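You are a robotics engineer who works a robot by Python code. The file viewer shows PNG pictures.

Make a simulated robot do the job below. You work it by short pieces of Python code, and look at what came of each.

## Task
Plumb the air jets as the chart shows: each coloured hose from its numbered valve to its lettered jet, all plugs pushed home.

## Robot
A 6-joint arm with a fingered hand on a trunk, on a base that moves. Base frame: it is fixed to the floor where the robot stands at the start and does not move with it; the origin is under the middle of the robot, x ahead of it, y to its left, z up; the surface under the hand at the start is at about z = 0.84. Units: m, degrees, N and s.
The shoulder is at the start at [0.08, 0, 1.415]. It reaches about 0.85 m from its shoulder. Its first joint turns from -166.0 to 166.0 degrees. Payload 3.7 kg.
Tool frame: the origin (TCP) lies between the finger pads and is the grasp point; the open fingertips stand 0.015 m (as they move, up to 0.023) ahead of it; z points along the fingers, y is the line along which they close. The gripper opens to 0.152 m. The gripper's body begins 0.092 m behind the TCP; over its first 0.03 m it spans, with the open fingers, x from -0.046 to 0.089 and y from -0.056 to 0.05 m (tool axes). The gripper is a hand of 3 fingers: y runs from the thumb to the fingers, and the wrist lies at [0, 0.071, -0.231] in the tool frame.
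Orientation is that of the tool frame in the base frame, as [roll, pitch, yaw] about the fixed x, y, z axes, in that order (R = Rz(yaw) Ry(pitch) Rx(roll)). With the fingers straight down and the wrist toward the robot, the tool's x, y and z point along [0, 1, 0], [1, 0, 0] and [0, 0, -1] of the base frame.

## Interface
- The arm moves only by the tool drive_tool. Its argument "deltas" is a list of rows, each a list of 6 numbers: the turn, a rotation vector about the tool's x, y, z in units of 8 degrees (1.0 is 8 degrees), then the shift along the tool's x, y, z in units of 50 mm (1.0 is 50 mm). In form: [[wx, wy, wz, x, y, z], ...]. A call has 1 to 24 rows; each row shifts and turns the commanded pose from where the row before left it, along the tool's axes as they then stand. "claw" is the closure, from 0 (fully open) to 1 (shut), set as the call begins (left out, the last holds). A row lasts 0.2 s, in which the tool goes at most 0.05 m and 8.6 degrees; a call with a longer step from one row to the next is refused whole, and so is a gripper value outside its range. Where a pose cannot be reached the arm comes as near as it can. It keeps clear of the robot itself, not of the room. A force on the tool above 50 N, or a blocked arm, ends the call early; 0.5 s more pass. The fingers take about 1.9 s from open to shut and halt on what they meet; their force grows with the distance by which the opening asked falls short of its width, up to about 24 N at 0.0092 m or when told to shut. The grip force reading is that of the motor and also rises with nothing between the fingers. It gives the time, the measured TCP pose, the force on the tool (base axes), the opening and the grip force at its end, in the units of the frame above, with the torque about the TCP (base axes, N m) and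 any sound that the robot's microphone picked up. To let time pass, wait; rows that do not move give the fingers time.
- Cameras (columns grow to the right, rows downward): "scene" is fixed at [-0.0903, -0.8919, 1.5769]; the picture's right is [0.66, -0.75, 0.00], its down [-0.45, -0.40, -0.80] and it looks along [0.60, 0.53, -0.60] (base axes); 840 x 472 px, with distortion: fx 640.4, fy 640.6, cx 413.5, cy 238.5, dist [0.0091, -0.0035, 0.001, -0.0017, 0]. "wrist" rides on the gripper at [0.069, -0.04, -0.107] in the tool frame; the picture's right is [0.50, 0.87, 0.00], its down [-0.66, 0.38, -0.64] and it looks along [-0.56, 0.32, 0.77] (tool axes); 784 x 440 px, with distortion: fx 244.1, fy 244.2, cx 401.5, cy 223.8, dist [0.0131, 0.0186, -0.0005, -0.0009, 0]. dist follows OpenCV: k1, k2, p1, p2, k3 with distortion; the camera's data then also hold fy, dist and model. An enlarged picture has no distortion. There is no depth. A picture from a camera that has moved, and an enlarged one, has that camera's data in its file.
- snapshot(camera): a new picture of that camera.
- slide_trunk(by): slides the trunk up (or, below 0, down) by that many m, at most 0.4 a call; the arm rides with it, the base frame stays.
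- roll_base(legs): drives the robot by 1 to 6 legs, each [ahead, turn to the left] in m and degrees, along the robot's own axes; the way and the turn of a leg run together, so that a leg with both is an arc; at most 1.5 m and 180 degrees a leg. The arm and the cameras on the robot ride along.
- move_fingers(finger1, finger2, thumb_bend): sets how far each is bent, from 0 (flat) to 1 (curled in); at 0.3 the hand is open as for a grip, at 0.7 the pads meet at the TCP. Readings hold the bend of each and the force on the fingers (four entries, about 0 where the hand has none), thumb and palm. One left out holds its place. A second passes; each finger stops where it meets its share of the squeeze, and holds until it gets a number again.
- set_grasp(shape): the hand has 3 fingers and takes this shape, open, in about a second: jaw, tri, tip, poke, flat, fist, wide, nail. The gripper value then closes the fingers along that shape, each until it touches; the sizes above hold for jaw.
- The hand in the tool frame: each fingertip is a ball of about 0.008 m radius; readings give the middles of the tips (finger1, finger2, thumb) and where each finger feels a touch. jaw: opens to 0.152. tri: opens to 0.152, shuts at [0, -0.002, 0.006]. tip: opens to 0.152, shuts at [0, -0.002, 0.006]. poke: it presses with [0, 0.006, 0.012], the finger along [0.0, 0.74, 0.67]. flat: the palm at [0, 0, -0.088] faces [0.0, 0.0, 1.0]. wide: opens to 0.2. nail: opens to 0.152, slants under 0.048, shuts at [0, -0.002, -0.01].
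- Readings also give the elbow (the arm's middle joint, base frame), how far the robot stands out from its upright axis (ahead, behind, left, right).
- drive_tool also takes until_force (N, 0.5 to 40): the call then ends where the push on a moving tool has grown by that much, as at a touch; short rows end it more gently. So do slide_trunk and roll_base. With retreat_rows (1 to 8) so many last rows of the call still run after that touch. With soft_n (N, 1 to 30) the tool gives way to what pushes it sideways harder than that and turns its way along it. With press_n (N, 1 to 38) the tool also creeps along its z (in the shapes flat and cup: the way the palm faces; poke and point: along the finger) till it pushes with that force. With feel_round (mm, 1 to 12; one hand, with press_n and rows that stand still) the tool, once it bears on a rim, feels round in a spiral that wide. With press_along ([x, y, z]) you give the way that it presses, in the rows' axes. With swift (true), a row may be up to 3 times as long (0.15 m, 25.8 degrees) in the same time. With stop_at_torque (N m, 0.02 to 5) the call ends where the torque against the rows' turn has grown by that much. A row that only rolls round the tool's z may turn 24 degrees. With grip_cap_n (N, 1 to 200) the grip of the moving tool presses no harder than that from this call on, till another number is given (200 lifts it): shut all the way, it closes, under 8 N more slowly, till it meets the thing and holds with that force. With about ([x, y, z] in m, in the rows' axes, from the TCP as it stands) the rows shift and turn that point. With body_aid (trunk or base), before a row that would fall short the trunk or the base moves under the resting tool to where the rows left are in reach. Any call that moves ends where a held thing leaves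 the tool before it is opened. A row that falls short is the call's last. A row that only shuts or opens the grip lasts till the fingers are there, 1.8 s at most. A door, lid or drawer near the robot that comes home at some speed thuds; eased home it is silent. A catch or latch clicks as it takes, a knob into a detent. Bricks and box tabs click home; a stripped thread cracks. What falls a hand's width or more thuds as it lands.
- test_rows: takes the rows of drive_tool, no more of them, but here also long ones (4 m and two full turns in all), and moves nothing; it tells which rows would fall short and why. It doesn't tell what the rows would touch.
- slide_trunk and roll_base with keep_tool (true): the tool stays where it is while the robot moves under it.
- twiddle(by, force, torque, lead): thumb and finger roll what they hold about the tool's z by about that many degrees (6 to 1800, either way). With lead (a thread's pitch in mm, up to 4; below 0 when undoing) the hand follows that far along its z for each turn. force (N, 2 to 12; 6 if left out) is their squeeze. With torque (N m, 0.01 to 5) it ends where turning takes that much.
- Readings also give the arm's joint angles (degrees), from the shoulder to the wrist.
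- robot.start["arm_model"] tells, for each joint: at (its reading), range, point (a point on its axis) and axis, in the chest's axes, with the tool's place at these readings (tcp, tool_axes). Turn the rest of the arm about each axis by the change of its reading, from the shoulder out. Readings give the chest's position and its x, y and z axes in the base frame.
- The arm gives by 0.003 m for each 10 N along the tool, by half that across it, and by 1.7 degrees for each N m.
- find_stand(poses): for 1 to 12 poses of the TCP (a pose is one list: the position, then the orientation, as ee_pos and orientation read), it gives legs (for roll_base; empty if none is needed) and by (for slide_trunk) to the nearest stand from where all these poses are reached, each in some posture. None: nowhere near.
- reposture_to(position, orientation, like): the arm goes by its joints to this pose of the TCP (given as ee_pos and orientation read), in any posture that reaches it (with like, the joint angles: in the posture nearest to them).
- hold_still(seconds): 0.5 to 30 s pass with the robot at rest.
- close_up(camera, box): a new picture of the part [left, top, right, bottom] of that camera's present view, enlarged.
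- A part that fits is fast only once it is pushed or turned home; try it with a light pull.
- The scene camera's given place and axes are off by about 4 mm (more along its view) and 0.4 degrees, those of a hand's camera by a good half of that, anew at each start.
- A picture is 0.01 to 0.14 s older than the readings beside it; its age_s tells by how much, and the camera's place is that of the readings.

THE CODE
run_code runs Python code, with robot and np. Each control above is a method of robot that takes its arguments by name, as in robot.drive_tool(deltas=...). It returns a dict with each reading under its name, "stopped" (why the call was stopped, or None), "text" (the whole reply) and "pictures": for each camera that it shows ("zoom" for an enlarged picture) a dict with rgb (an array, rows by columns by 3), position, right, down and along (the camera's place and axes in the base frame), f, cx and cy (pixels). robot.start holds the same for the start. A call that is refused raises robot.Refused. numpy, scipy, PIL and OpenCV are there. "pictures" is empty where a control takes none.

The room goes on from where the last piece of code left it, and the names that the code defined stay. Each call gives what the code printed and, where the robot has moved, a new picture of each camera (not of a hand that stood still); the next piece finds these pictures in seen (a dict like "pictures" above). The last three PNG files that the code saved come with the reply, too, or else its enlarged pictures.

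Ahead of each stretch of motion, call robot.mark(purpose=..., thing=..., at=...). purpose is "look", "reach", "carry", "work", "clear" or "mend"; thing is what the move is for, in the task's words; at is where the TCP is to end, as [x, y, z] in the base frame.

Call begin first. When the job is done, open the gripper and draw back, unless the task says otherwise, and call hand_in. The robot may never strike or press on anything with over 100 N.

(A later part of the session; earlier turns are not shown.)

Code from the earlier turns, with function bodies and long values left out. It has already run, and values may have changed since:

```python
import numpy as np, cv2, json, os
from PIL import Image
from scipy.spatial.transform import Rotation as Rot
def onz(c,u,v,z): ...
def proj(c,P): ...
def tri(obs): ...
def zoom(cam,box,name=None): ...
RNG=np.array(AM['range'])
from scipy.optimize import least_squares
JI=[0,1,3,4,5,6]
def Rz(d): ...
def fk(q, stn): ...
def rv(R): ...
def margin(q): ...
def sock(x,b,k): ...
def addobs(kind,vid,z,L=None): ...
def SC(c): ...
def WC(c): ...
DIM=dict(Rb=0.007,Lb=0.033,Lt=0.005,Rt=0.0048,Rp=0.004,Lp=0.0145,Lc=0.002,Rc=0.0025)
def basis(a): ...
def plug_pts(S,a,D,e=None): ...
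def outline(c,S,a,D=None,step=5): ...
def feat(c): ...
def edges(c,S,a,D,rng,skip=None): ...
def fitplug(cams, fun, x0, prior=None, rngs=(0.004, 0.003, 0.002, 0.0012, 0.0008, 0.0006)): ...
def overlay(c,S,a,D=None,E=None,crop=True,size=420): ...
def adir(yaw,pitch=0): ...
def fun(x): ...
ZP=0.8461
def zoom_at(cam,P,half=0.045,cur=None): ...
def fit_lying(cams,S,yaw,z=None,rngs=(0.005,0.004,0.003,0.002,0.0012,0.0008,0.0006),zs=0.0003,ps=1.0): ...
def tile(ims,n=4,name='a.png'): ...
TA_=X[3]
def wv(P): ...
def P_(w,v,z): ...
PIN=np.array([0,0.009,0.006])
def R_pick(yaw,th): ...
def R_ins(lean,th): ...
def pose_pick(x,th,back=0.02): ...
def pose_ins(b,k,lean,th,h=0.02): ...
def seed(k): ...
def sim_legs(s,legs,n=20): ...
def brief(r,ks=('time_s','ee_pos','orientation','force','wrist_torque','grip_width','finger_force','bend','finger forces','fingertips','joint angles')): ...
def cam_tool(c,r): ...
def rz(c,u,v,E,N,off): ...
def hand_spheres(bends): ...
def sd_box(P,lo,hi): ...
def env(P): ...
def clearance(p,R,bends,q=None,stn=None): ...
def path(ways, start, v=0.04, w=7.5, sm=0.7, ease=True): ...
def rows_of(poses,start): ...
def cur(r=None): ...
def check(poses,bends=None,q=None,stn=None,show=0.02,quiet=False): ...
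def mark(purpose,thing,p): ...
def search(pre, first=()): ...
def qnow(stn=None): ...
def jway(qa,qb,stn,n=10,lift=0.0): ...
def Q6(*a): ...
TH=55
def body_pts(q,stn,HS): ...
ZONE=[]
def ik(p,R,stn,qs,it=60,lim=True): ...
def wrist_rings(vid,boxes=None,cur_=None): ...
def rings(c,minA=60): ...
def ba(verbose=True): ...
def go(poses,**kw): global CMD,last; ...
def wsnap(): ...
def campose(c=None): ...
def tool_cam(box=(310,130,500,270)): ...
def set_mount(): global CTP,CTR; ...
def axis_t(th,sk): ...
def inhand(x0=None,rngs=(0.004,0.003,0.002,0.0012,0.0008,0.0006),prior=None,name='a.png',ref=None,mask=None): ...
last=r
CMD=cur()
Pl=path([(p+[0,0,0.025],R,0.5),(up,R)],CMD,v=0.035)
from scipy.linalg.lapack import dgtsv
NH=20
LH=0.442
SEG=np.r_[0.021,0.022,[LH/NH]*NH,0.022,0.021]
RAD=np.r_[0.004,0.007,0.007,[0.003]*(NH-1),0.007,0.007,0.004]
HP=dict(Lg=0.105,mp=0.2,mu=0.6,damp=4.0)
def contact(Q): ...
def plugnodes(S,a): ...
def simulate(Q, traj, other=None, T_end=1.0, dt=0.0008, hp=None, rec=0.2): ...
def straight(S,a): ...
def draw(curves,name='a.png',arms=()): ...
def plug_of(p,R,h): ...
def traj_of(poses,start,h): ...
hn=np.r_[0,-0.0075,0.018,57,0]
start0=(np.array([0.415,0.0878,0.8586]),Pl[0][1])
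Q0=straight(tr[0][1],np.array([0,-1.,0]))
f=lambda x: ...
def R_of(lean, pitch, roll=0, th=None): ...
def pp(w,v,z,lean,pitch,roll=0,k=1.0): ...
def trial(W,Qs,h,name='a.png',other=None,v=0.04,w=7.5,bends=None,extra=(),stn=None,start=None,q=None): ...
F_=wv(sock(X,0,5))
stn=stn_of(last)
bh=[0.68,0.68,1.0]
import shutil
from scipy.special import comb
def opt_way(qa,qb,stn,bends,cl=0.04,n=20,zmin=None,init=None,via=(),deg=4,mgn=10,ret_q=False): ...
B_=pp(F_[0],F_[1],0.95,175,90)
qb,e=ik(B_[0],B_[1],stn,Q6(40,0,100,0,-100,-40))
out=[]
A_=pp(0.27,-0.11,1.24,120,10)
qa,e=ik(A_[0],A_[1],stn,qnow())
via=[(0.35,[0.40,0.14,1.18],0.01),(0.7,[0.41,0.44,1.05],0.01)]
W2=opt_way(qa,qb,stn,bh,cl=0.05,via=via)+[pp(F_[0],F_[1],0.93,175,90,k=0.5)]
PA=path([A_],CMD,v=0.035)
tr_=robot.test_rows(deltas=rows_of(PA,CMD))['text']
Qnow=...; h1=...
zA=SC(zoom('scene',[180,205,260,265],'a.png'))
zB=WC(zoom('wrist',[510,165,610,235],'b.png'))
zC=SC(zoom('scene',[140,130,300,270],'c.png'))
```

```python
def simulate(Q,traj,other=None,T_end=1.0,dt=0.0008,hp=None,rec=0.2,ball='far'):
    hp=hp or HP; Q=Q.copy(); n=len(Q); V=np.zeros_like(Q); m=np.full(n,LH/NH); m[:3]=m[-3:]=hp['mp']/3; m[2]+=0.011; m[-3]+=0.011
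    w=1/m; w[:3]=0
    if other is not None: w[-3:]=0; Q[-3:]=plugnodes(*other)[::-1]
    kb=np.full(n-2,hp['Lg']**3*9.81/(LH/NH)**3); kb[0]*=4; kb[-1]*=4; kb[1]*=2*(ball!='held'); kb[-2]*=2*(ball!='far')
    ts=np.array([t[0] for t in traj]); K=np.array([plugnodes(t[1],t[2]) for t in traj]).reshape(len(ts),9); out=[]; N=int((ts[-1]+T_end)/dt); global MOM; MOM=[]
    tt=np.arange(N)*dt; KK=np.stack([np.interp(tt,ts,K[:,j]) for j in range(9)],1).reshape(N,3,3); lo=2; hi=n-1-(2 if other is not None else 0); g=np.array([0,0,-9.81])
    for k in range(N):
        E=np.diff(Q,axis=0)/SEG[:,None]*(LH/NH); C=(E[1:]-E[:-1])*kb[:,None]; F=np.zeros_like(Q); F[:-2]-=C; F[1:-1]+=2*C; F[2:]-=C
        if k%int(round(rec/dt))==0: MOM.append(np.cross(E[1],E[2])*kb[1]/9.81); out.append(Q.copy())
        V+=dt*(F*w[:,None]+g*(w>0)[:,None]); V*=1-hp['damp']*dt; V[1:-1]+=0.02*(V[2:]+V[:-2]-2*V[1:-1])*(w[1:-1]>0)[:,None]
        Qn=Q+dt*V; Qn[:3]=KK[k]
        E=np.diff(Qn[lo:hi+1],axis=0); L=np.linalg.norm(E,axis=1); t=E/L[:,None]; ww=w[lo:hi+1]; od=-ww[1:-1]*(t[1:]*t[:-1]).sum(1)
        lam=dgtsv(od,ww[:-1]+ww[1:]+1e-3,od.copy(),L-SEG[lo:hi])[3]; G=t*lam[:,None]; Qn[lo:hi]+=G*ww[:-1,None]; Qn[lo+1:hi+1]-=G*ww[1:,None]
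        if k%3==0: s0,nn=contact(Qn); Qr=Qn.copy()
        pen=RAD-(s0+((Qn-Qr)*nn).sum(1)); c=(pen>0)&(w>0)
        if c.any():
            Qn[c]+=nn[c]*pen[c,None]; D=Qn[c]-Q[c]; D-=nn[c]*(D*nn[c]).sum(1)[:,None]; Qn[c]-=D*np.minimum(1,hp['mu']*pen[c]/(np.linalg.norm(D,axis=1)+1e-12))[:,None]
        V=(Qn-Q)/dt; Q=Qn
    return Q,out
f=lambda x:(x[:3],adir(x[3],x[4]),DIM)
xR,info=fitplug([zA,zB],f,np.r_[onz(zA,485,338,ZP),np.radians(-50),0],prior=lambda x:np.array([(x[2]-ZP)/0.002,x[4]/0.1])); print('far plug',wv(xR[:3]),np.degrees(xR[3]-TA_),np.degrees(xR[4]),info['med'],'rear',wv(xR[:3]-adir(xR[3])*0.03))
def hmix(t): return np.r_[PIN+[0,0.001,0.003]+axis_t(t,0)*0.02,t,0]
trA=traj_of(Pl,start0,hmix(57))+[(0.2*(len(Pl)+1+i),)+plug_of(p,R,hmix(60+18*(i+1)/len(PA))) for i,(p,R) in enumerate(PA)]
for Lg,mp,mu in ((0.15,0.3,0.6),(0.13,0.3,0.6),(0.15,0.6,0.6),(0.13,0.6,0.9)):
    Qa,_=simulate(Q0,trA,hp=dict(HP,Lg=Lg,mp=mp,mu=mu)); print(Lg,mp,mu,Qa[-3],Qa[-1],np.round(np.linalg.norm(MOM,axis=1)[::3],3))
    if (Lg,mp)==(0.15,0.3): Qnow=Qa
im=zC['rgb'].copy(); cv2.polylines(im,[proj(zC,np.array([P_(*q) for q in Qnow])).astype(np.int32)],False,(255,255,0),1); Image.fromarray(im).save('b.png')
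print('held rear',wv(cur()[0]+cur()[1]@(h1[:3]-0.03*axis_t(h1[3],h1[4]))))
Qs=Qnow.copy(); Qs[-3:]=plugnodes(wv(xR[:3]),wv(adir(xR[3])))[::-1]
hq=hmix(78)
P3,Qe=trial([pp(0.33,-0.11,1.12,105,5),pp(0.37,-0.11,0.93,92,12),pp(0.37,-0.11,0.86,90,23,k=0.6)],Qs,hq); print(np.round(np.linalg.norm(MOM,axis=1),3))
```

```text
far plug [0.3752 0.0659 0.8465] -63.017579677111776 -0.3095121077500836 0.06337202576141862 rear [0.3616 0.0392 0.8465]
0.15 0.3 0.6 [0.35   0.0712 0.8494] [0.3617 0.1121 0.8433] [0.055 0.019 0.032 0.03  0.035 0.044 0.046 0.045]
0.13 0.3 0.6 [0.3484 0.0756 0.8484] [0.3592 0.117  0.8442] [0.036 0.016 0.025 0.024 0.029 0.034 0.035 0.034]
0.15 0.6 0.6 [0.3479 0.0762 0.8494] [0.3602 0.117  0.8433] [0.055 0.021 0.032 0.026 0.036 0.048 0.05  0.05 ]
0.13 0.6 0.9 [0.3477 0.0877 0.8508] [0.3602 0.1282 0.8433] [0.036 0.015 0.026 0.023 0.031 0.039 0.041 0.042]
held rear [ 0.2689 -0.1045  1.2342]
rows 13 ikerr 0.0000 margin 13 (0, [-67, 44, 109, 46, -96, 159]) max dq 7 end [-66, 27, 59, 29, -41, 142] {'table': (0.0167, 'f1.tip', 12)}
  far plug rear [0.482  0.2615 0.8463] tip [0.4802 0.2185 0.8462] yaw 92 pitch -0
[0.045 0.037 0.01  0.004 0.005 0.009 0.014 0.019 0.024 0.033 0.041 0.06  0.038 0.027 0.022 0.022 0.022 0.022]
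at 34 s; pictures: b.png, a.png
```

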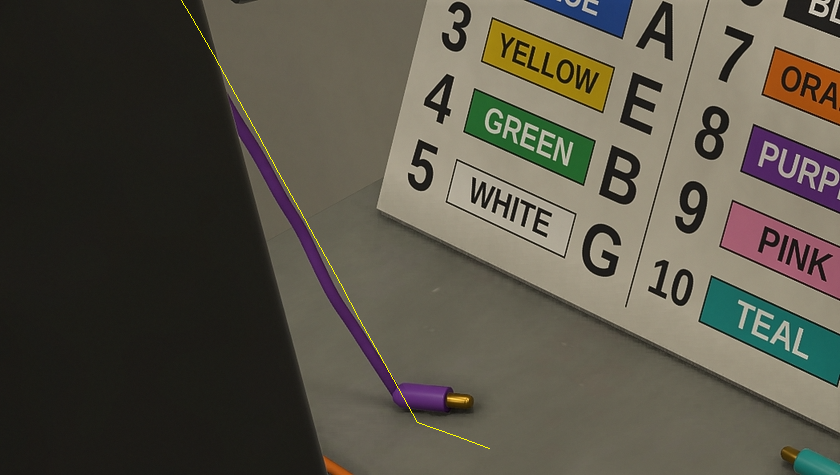

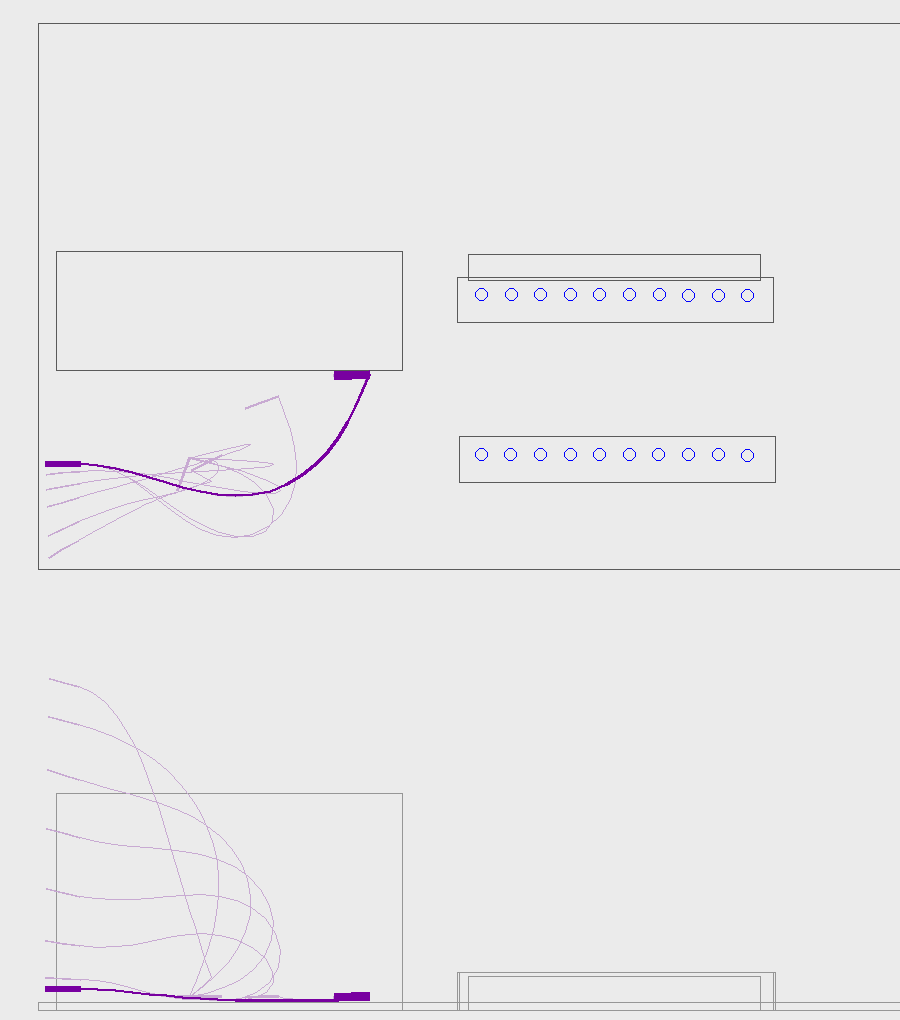

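```python
SEG[2:-2]=0.436/NH; LH=0.436
Qa,_=simulate(Q0,trA); Qs=Qa.copy(); tgt=plugnodes(wv(xR[:3]),wv(adir(xR[3])))[::-1]
Qs[3:-3]+=np.outer(np.linspace(0,1,len(Qs)-6),tgt[0]-Qs[-3]); Qs[-3:]=tgt
Qs,_=simulate(Qs,[(0,)+plug_of(*CMD,hq)],other=(wv(xR[:3]),wv(adir(xR[3]))),T_end=1.5)
for i,Wl in enumerate([[pp(0.33,-0.12,1.19,108,-25),pp(0.37,-0.12,1.08,95,-35),pp(0.375,-0.115,0.96,90,-10),pp(0.375,-0.11,0.88,90,15),pp(0.375,-0.11,0.865,90,21,k=0.5)],
   [pp(0.34,-0.17,1.16,108,-20),pp(0.385,-0.19,1.05,92,-25),pp(0.385,-0.16,0.95,90,-5),pp(0.38,-0.11,0.88,90,15),pp(0.38,-0.11,0.865,90,21,k=0.5)]]):
    P3,Qe=trial(Wl,Qs,hq,name='ab'[i]+'.png'); print(np.round(np.array(MOM)[:,0],3))
```

```text
rows 18 ikerr 0.0000 margin 13 (0, [-66, 44, 110, 48, -94, 159]) max dq 16 end [-65, 26, 61, 31, -41, 140] {}
  far plug rear [ 0.4446 -0.1684  0.8397] tip [ 0.4626 -0.1314  0.8525] yaw -64 pitch 17
[-0.043 -0.028 -0.015 -0.006  0.     0.005  0.006 -0.006 -0.037 -0.037 -0.06  -0.059 -0.045 -0.025 -0.022 -0.047 -0.01  -0.008 -0.007 -0.007 -0.007 -0.007
 -0.007]
rows 16 ikerr 0.0000 margin 14 (0, [-66, 44, 108, 48, -93, 158]) max dq 11 end [-65, 27, 61, 32, -41, 139] {}
  far plug rear [0.3621 0.3112 0.8463] tip [0.3598 0.2682 0.8462] yaw 93 pitch -0
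[-0.043 -0.025 -0.011 -0.002  0.001 -0.009 -0.034 -0.033 -0.045 -0.054 -0.031 -0.018 -0.016 -0.012 -0.01  -0.01  -0.01  -0.01  -0.01  -0.01  -0.01 ]
at 34 s; pictures: a.png, b.png
```

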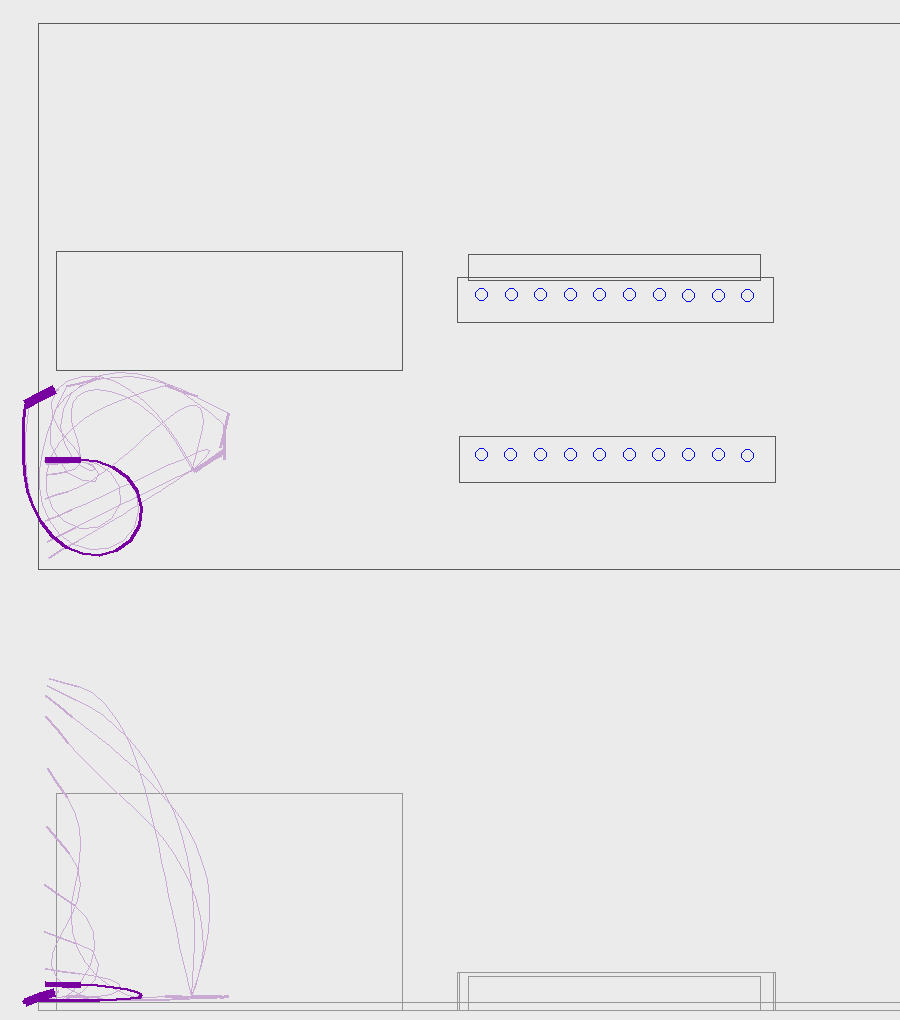

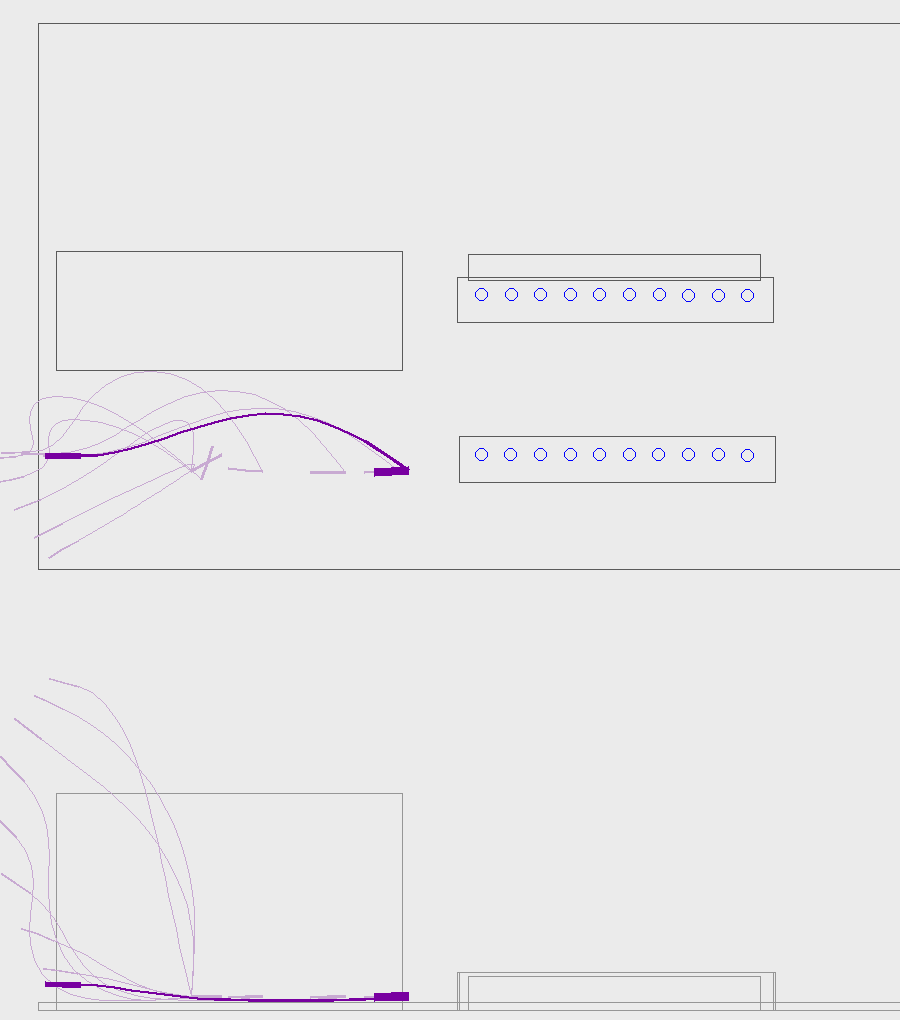

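```python
def momx(P,start):
    Rs=[start[1]]+[R for p,R in P]; return np.round([MOM[i]@wv(Rs[min(i,len(Rs)-1)][:,0]) for i in range(len(MOM))],3)
Wh=[pp(0.34,-0.02,1.33,105,-35),pp(0.385,0.16,1.345,95,-45),pp(0.39,0.315,1.345,90,-45,k=0.7)]
P4,Qh=trial(Wh,Qs,hq,name='a.png',v=0.036); print(momx(P4,CMD)); q4=check(P4,quiet=True)[0]
print(robot.test_rows(deltas=rows_of(P4,CMD))['text'])
Wl=[pp(0.39,0.29,1.305,90,-45,k=0.6),pp(0.39,0.16,1.225,90,-45),pp(0.39,0.0,1.11,90,-30),pp(0.39,-0.095,0.97,90,-5),pp(0.39,-0.12,0.88,90,14),pp(0.39,-0.12,0.865,90,20,k=0.5)]
P5,Qe=trial(Wl,Qh,hq,name='b.png',start=P4[-1],q=q4); print(momx(P5,P4[-1]))
```

```text
rows 19 ikerr 0.0000 margin -3 (12, [3, 12, 150, 107, -64, 160]) max dq 8 end [36, 15, 143, 134, -74, 162] {}
  far plug rear [0.3899 0.3413 0.9007] tip [0.3899 0.3409 0.8577] yaw 92 pitch -89
[-0.049 -0.045 -0.043 -0.041 -0.036 -0.032 -0.027 -0.026 -0.029 -0.029 -0.026 -0.023 -0.021 -0.021 -0.021 -0.021 -0.021 -0.021 -0.021 -0.02  -0.018 -0.017
 -0.018 -0.019]
would fall short: row 10, 11, 12, 13, 14, 15, 17 (row 10: joint 3 at its end (1 is at the shoulder); short by 0.02 m and 2.0 degrees; another posture of the arm reaches the last pose; with body_aid the robot looks for a place from which the rows are in reach)
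fingertips at the last pose, as now bent (base frame): [[0.431, -0.275, 1.35], [0.41, -0.278, 1.35], [0.425, -0.325, 1.335]]
rows 21 ikerr 0.0000 margin 4 (0, [35, 13, 143, 133, -75, 160]) max dq 10 end [-64, 29, 56, 36, -39, 135] {}
  far plug rear [0.4034 0.3237 0.8463] tip [0.3745 0.3556 0.8462] yaw -132 pitch -0
[-0.019 -0.018 -0.008 -0.025 -0.004  0.009  0.015  0.017  0.019  0.019  0.007 -0.017 -0.021 -0.025 -0.031 -0.027 -0.015 -0.014 -0.011 -0.007 -0.009 -0.009
 -0.009 -0.009 -0.009 -0.009]
at 34 s; pictures: scene, wrist, a.png, b.png
```

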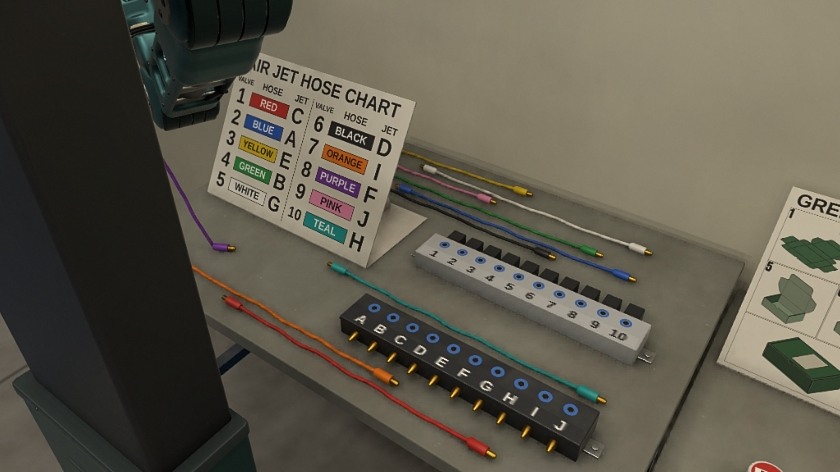

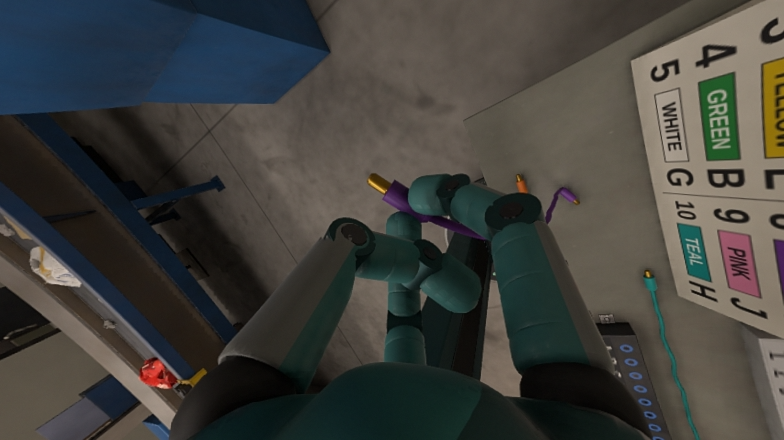

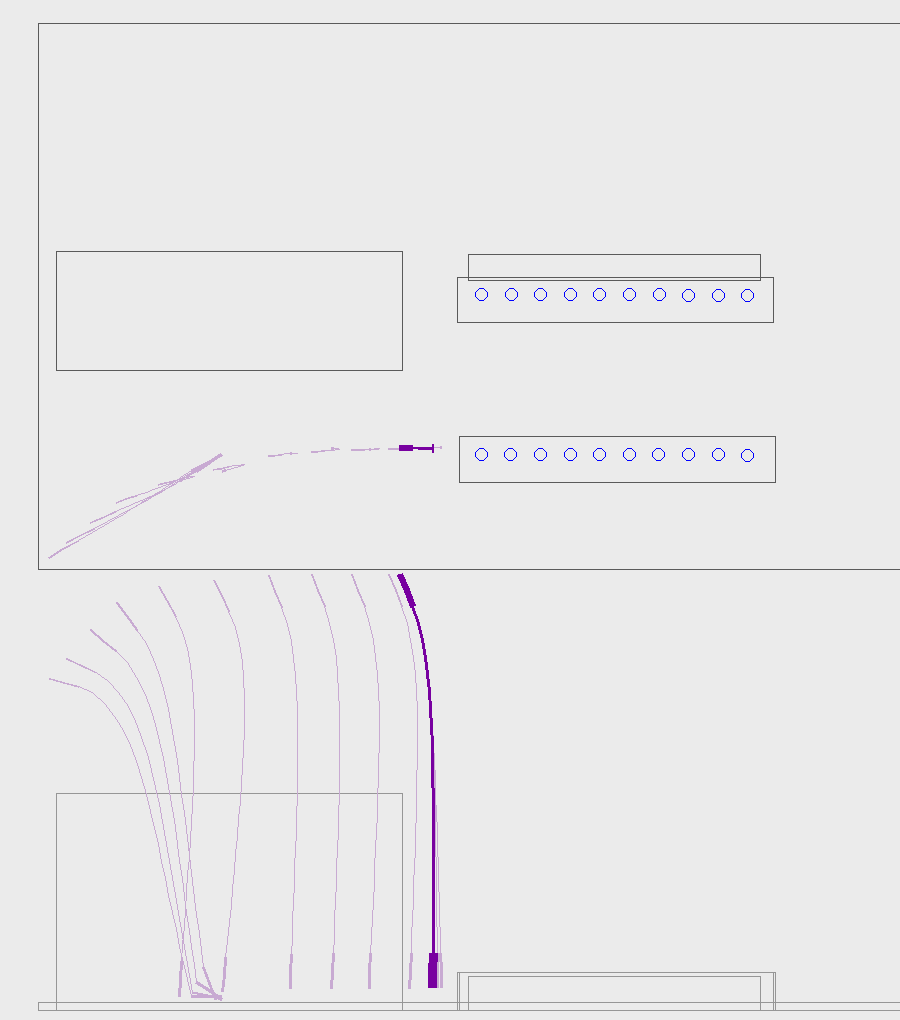

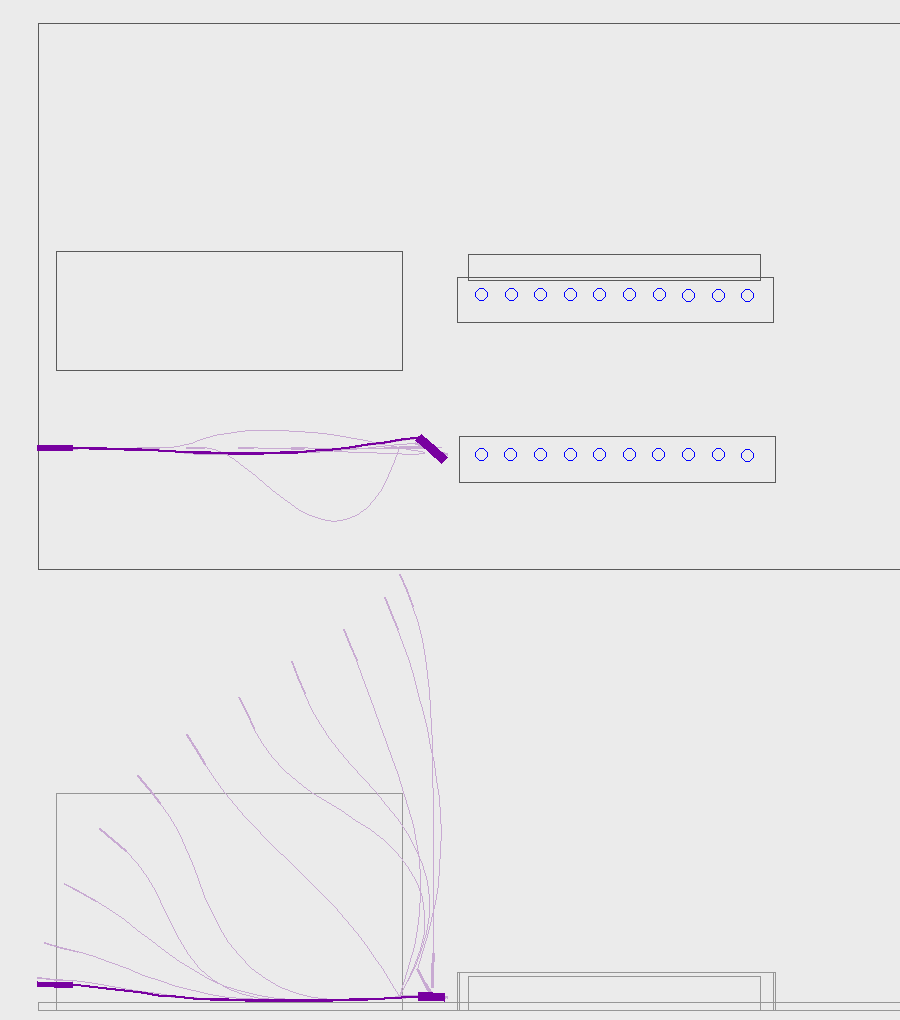

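```python
Wh=[pp(0.30,-0.09,1.275,118,-25),pp(0.36,0.02,1.34,115,-50),pp(0.40,0.16,1.345,115,-52),pp(0.392,0.305,1.345,113,-52,k=0.7)]
P4,Qh=trial(Wh,Qs,hq,name='a.png',v=0.038,w=8); print(momx(P4,CMD)); q4,mm,em,wo=check(P4,quiet=True)
tr_=robot.test_rows(deltas=rows_of(P4,CMD))['text']; print(tr_)
if tr_.startswith('every') and mm>2:
    mark('mend','purple hose',P4[-1][0]); go(P4)
    h1=inhand(h1,name='b.png')
```

```text
rows 19 ikerr 0.0000 margin 12 (0, [-66, 45, 111, 50, -95, 160]) max dq 9 end [21, 18, 126, 145, -80, 155] {}
  far plug rear [0.3994 0.3194 0.8993] tip [0.3994 0.319  0.8563] yaw 89 pitch -89
[-0.049 -0.04  -0.038 -0.033 -0.032 -0.026 -0.023 -0.02  -0.017 -0.015 -0.019 -0.019 -0.017 -0.016 -0.014 -0.014 -0.015 -0.015 -0.015 -0.014 -0.012 -0.012
 -0.012 -0.013]
every row is in reach
fingertips at the last pose, as now bent (base frame): [[0.431, -0.26, 1.349], [0.414, -0.271, 1.349], [0.445, -0.307, 1.329]]
  err mm [ 0.4 -1.2  2.7] deg [0.31 0.06 0.4 ]
stopped: None | time_s 38.7 | ee_pos [0.4243, -0.2692, 1.357] | force [0.1, -0.4, -0.9] | wrist_torque [-0.01, -0.01, 0.05] | bend [0.69, 0.7, 1.0] | finger forces [8.7, 8.0, 0.0, 0.0, 0.0, 0.0] | joint angles [20.8, 18.2, 0.0, 126.7, 145.0, -80.0, 155.4] | chest position [0.149, -0.3955, 1.4149]
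   extra: {'touch': [[0.0056, 0.0081, 0.0101], [-0.0055, 0.0062, 0.0095], None], "joints allow a turn about the tool's z of": [10.0, -70.0]}
in hand: shoulder [ 0.0014 -0.0111  0.0142] theta 77.9 skew 0.1 pinch back 0.0214 axis-pinch [0.0014 0.0008 0.0037] [87] med 0.034
at 39 s; pictures: scene, wrist, a.png, b.png
```

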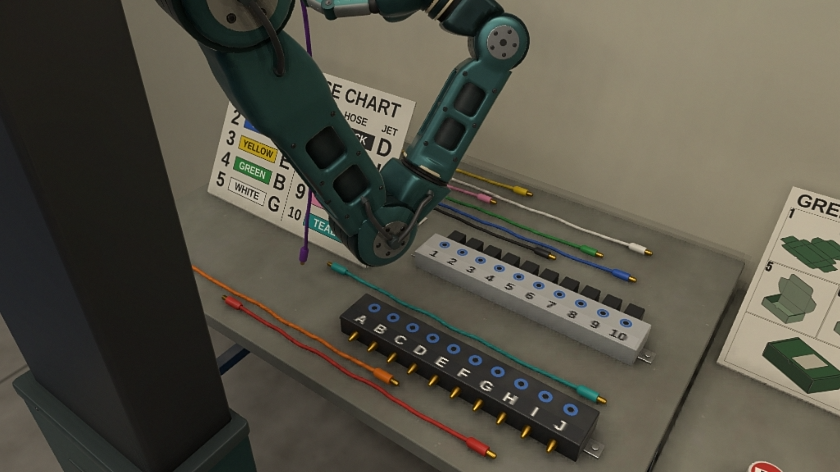

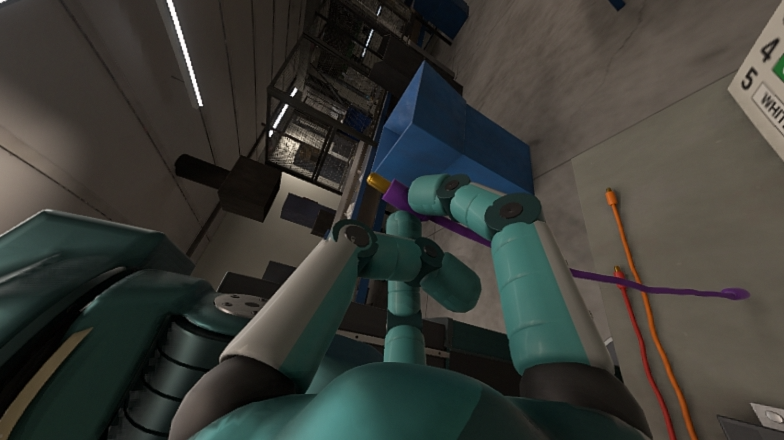

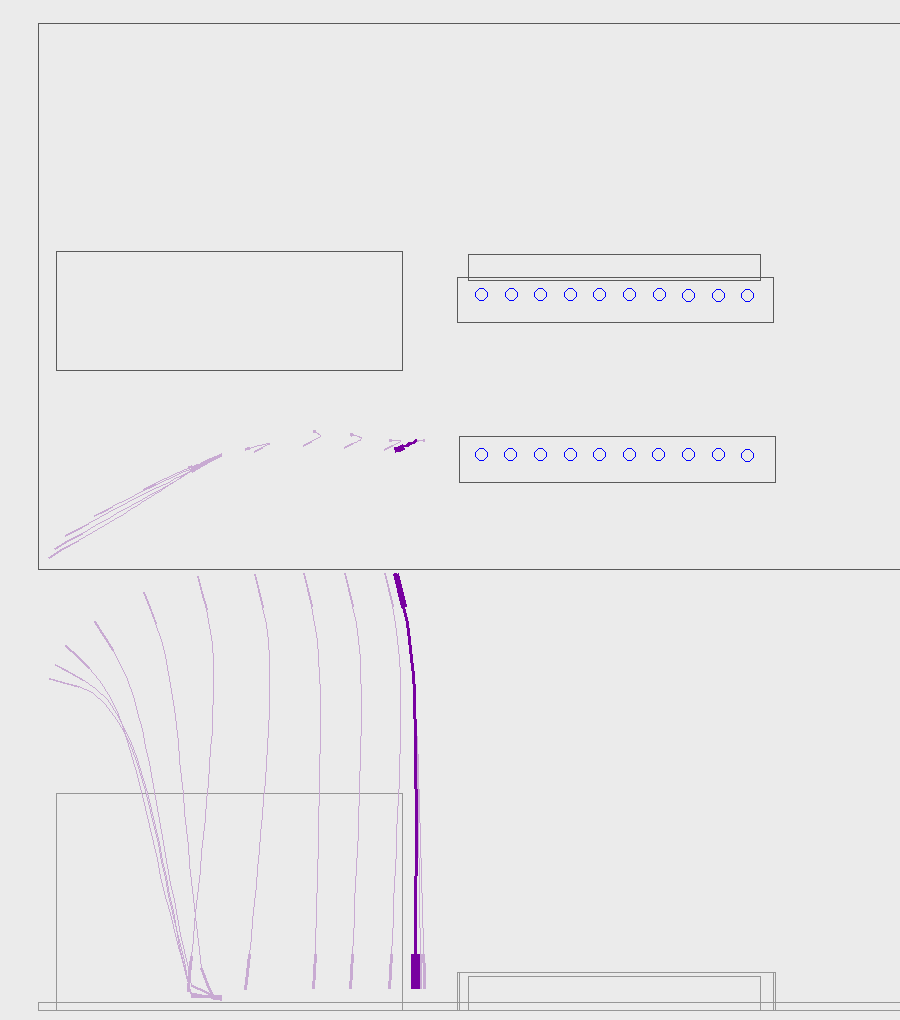

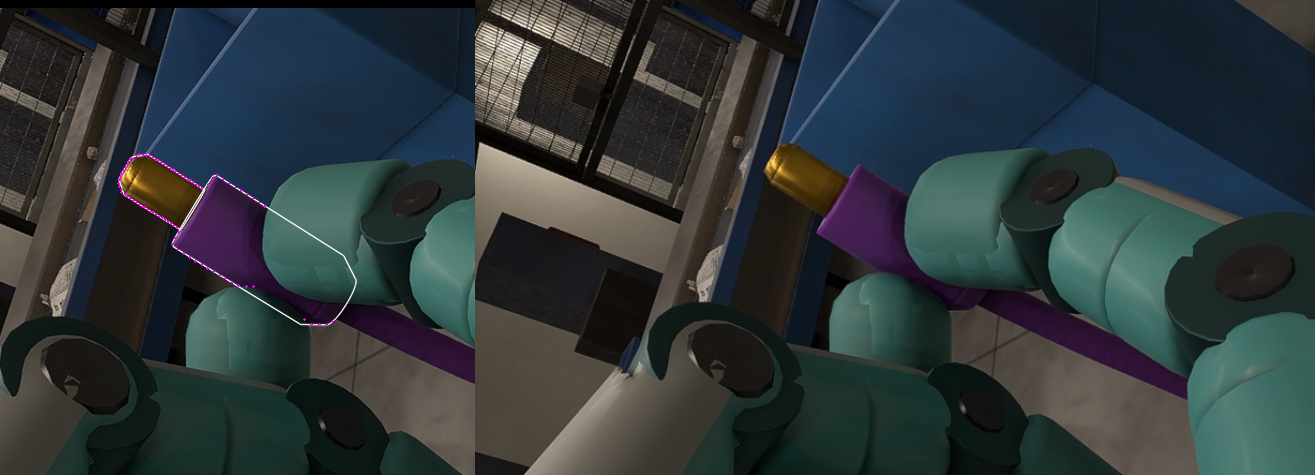

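```python
zA=SC(zoom('scene',[275,230,335,275],'a.png')); zB=WC(zoom('wrist',[700,265,780,325],'b.png'))
Pq,e=tri([(SC(seen['scene']),303,255),(WC(seen['wrist']),738,294)]); print(wv(Pq),e)
print(robot.snapshot(camera='scene')['pictures']['scene']['age_s'])
Wl=[pp(0.39,0.285,1.31,111,-52,k=0.6),pp(0.39,0.19,1.265,108,-48),pp(0.39,0.07,1.205,100,-35),pp(0.39,-0.03,1.115,94,-20),pp(0.39,-0.10,0.99,90,-3),pp(0.39,-0.125,0.89,90,13),pp(0.39,-0.125,0.868,90,21,k=0.5)]
P5,Qe=trial(Wl,Qh,hq,name='c.png',v=0.036); print(momx(P5,CMD))
print(robot.test_rows(deltas=rows_of(P5,CMD))['text'])
```

```text
[0.4029 0.2321 0.8896] [np.float64(0.0008202730261531272), np.float64(0.000820273026153021)]
0.076
rows 23 ikerr 0.0000 margin 16 (7, [-14, 2, 131, 108, -73, 131]) max dq 10 end [-65, 31, 54, 34, -39, 136] {}
  far plug rear [0.3777 0.3192 0.8463] tip [0.419  0.3072 0.8462] yaw 16 pitch -0
[-0.013 -0.012 -0.005 -0.02   0.004  0.009  0.005 -0.008 -0.022 -0.023 -0.023 -0.024 -0.025 -0.025 -0.027 -0.031 -0.034 -0.02  -0.015 -0.013 -0.011 -0.011
 -0.01  -0.01  -0.011 -0.01  -0.01  -0.01 ]
every row is in reach
fingertips at the last pose, as now bent (base frame): [[0.385, 0.168, 0.872], [0.364, 0.165, 0.873], [0.378, 0.133, 0.911]]
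at 43 s; pictures: scene, wrist, a.png, b.png, c.png
```

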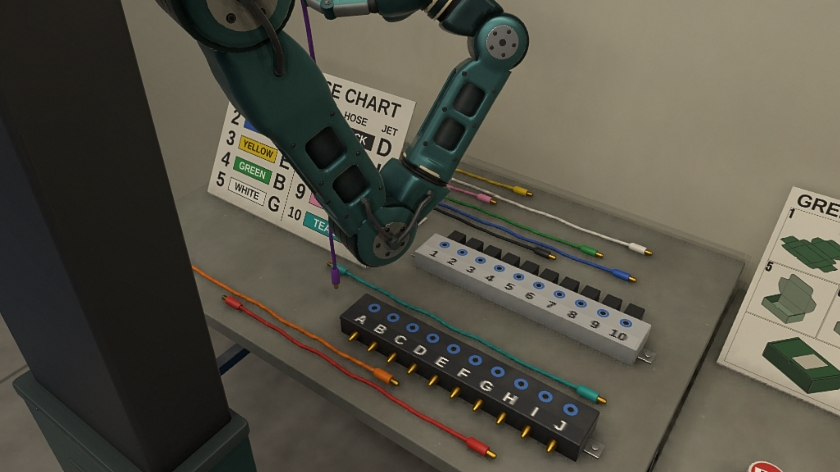

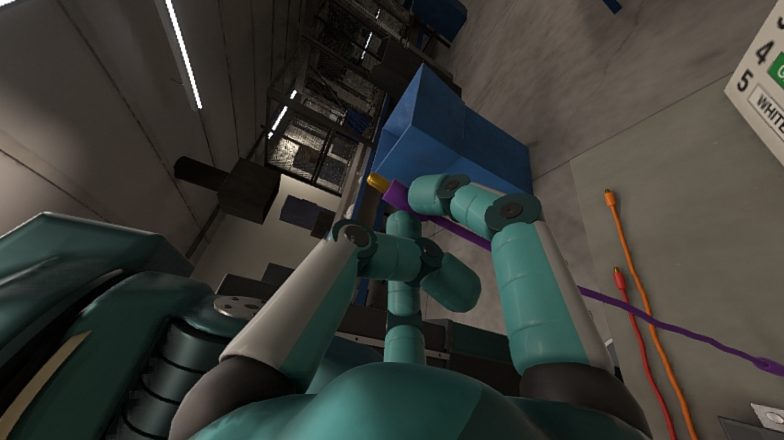

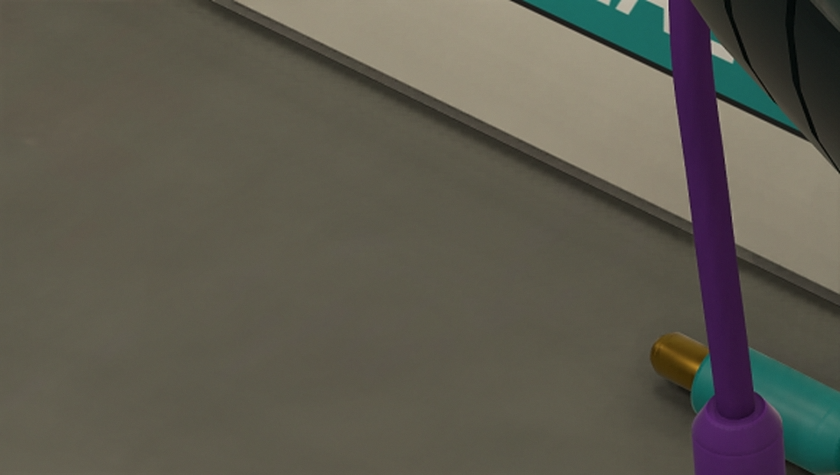

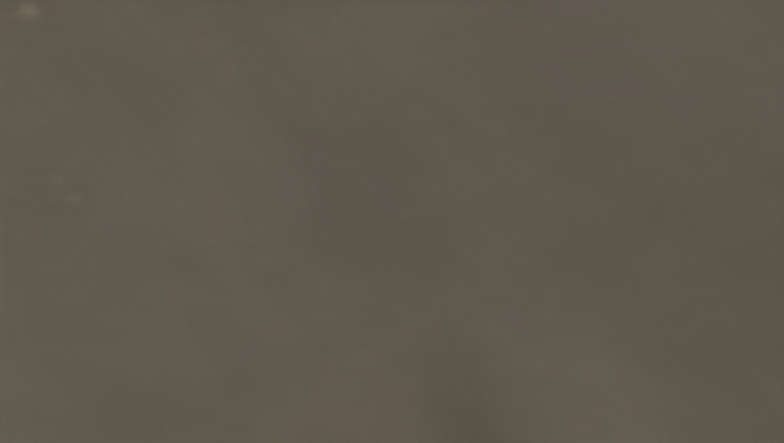

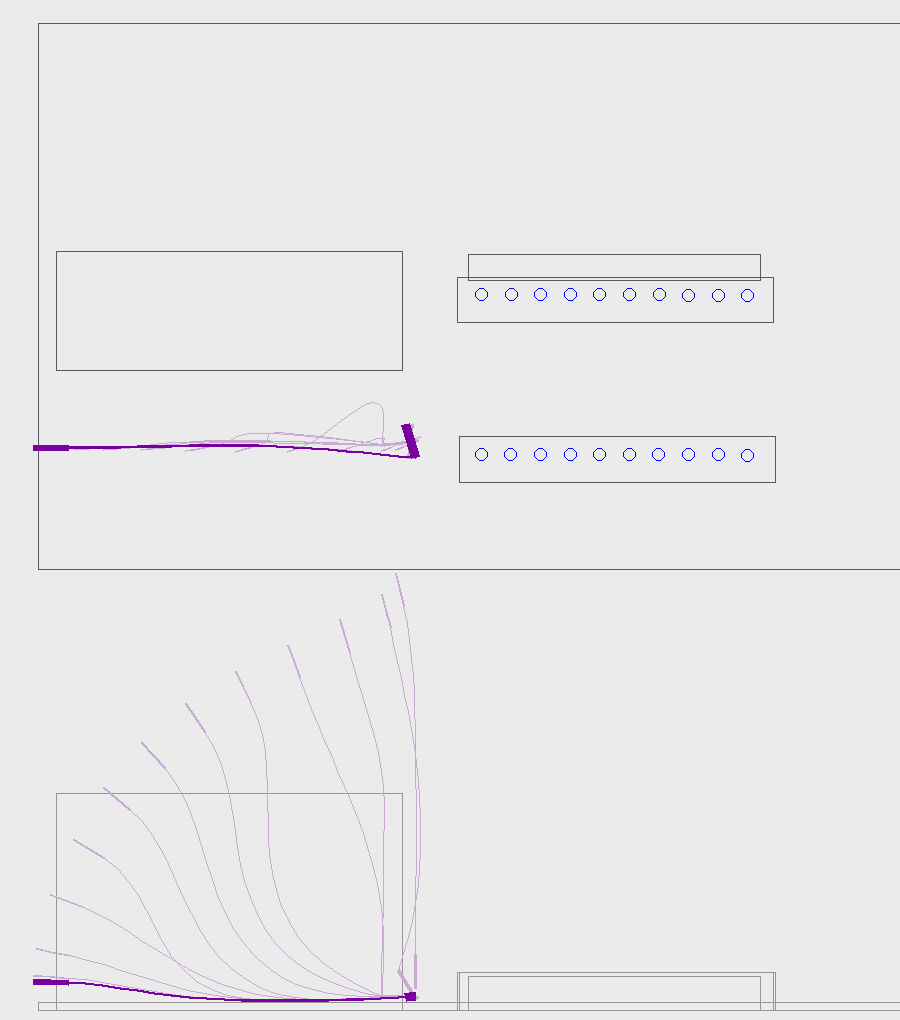

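```python
Pa=path([pp(0.39,0.335,1.312,113,-52)],CMD,v=0.01); check(Pa)
mark('mend','purple hose',Pa[-1][0]); go(Pa)
zA=SC(zoom('scene',[285,240,385,320],'a.png')); zB=WC(zoom('wrist',[660,300,784,420],'b.png'))
```

```text
rows 6 ikerr 0.0000 margin 15 (5, [26, 16, 121, 149, -89, 154]) max dq 2 end [26, 16, 121, 149, -89, 154] {}
  err mm [-0.3 -1.4  0.7] deg [ 0.4   0.11 -0.09]
stopped: None | time_s 44.0 | ee_pos [0.4247, -0.2994, 1.322] | force [0.2, 0.5, -0.4] | wrist_torque [0.0, -0.02, -0.01] | bend [0.69, 0.7, 1.0] | finger forces [8.7, 8.1, 0.0, 0.0, 0.0, 0.1] | joint angles [25.9, 15.3, 0.0, 121.4, 148.8, -88.5, 153.4] | chest position [0.1491, -0.3955, 1.4149]
   extra: {'touch': [[0.0055, 0.0078, 0.0098], [-0.0054, 0.0067, 0.0096], None], "joints allow a turn about the tool's z of": [20.0, -40.0]}
at 44 s; pictures: scene, wrist, a.png, b.png
```

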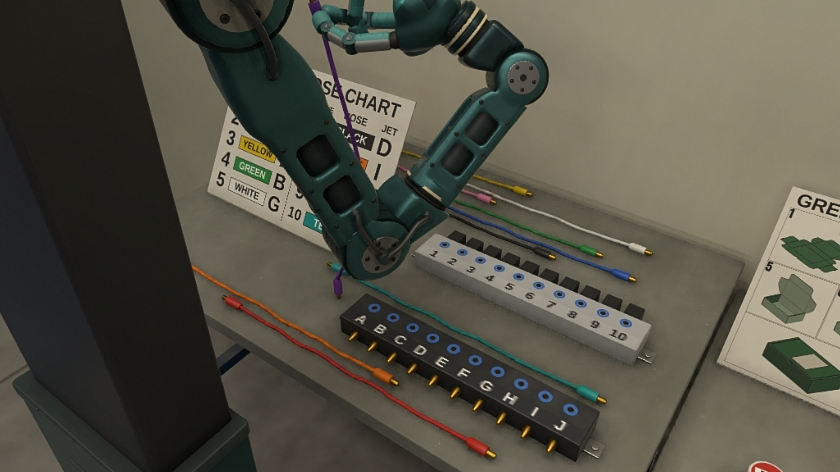

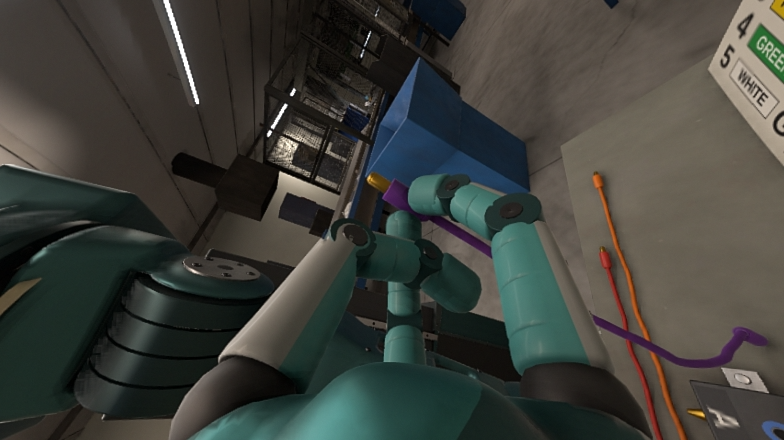

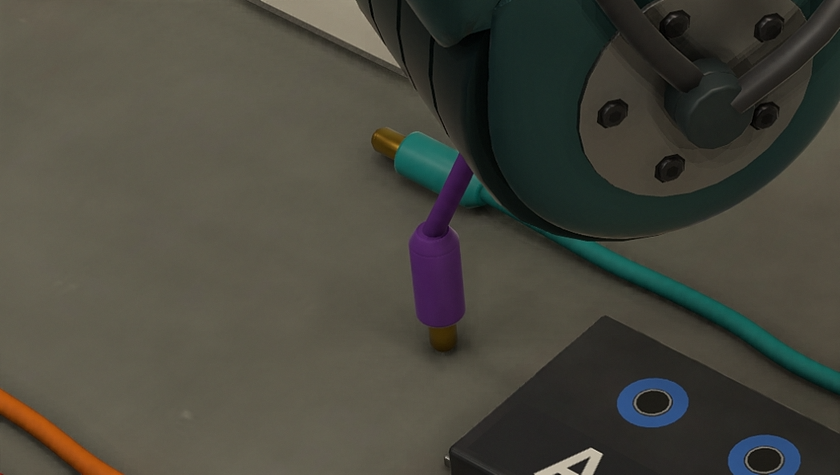

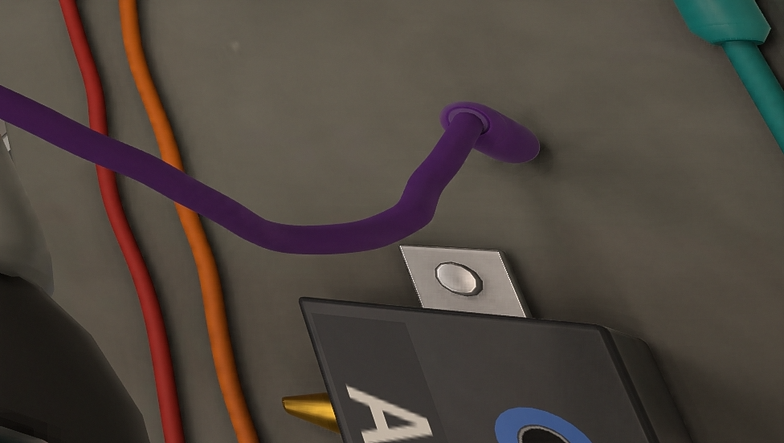

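```python
Wl=[pp(0.39,0.27,1.30,111,-52,k=0.6),pp(0.39,0.17,1.27,108,-48),pp(0.39,0.05,1.21,100,-35),pp(0.39,-0.05,1.12,94,-20),pp(0.39,-0.12,0.99,90,-3),pp(0.39,-0.146,0.89,90,13),pp(0.39,-0.146,0.855,90,21,k=0.5)]
P5,Qe=trial(Wl,Qh,hq,name='c.png',v=0.038); print(momx(P5,CMD))
tr_=robot.test_rows(deltas=rows_of(P5,CMD)[:24])['text']; print(tr_)
if tr_.startswith('every') and len(P5)<=24:
    mark('mend','purple hose',P5[-1][0]); go(P5); h1=inhand(h1,name='b.png')
    zA=SC(zoom('scene',[270,240,370,320],'a.png'))
```

```text
rows 23 ikerr 0.0000 margin 16 (7, [-13, 4, 131, 111, -72, 132]) max dq 12 end [-66, 38, 38, 41, -31, 128] {'table': (0.0118, 'f1.tip', 22)}
  far plug rear [0.3831 0.2998 0.8463] tip [0.3835 0.3428 0.8462] yaw -89 pitch -0
[-0.013 -0.025 -0.008 -0.006 -0.005 -0.007 -0.007 -0.008 -0.01  -0.008 -0.008 -0.009 -0.009 -0.008 -0.008 -0.01  -0.01  -0.009 -0.01  -0.012 -0.013 -0.01
 -0.008 -0.006 -0.006 -0.006 -0.006 -0.006]
every row is in reach
fingertips at the last pose, as now bent (base frame): [[0.383, 0.188, 0.859], [0.362, 0.186, 0.86], [0.376, 0.154, 0.899]]
  err mm [-1.2  0.5  1.4] deg [ 0.1   0.01 -0.1 ]
stopped: None | time_s 49.1 | ee_pos [0.371, 0.193, 0.8644] | force [-0.5, 0.3, 0.1] | wrist_torque [-0.01, 0.01, -0.02] | bend [0.69, 0.7, 1.0] | finger forces [9.1, 8.5, 0.1, 0.1, 0.0, 0.0] | joint angles [-66.0, 37.4, 0.0, 39.2, 40.0, -31.4, 129.4] | chest position [0.1491, -0.3946, 1.4149]
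   extra: {'touch': [[0.0064, 0.008, 0.0105], [-0.006, 0.008, 0.0091], None], "joints allow a turn about the tool's z of": [10.0, -20.0]}
in hand: shoulder [ 0.0009 -0.0105  0.0167] theta 77.9 skew 1.6 pinch back 0.0214 axis-pinch [0.0003 0.0014 0.0063] [87] med 0.037
at 50 s; pictures: scene, wrist, c.png, b.png, a.png
```

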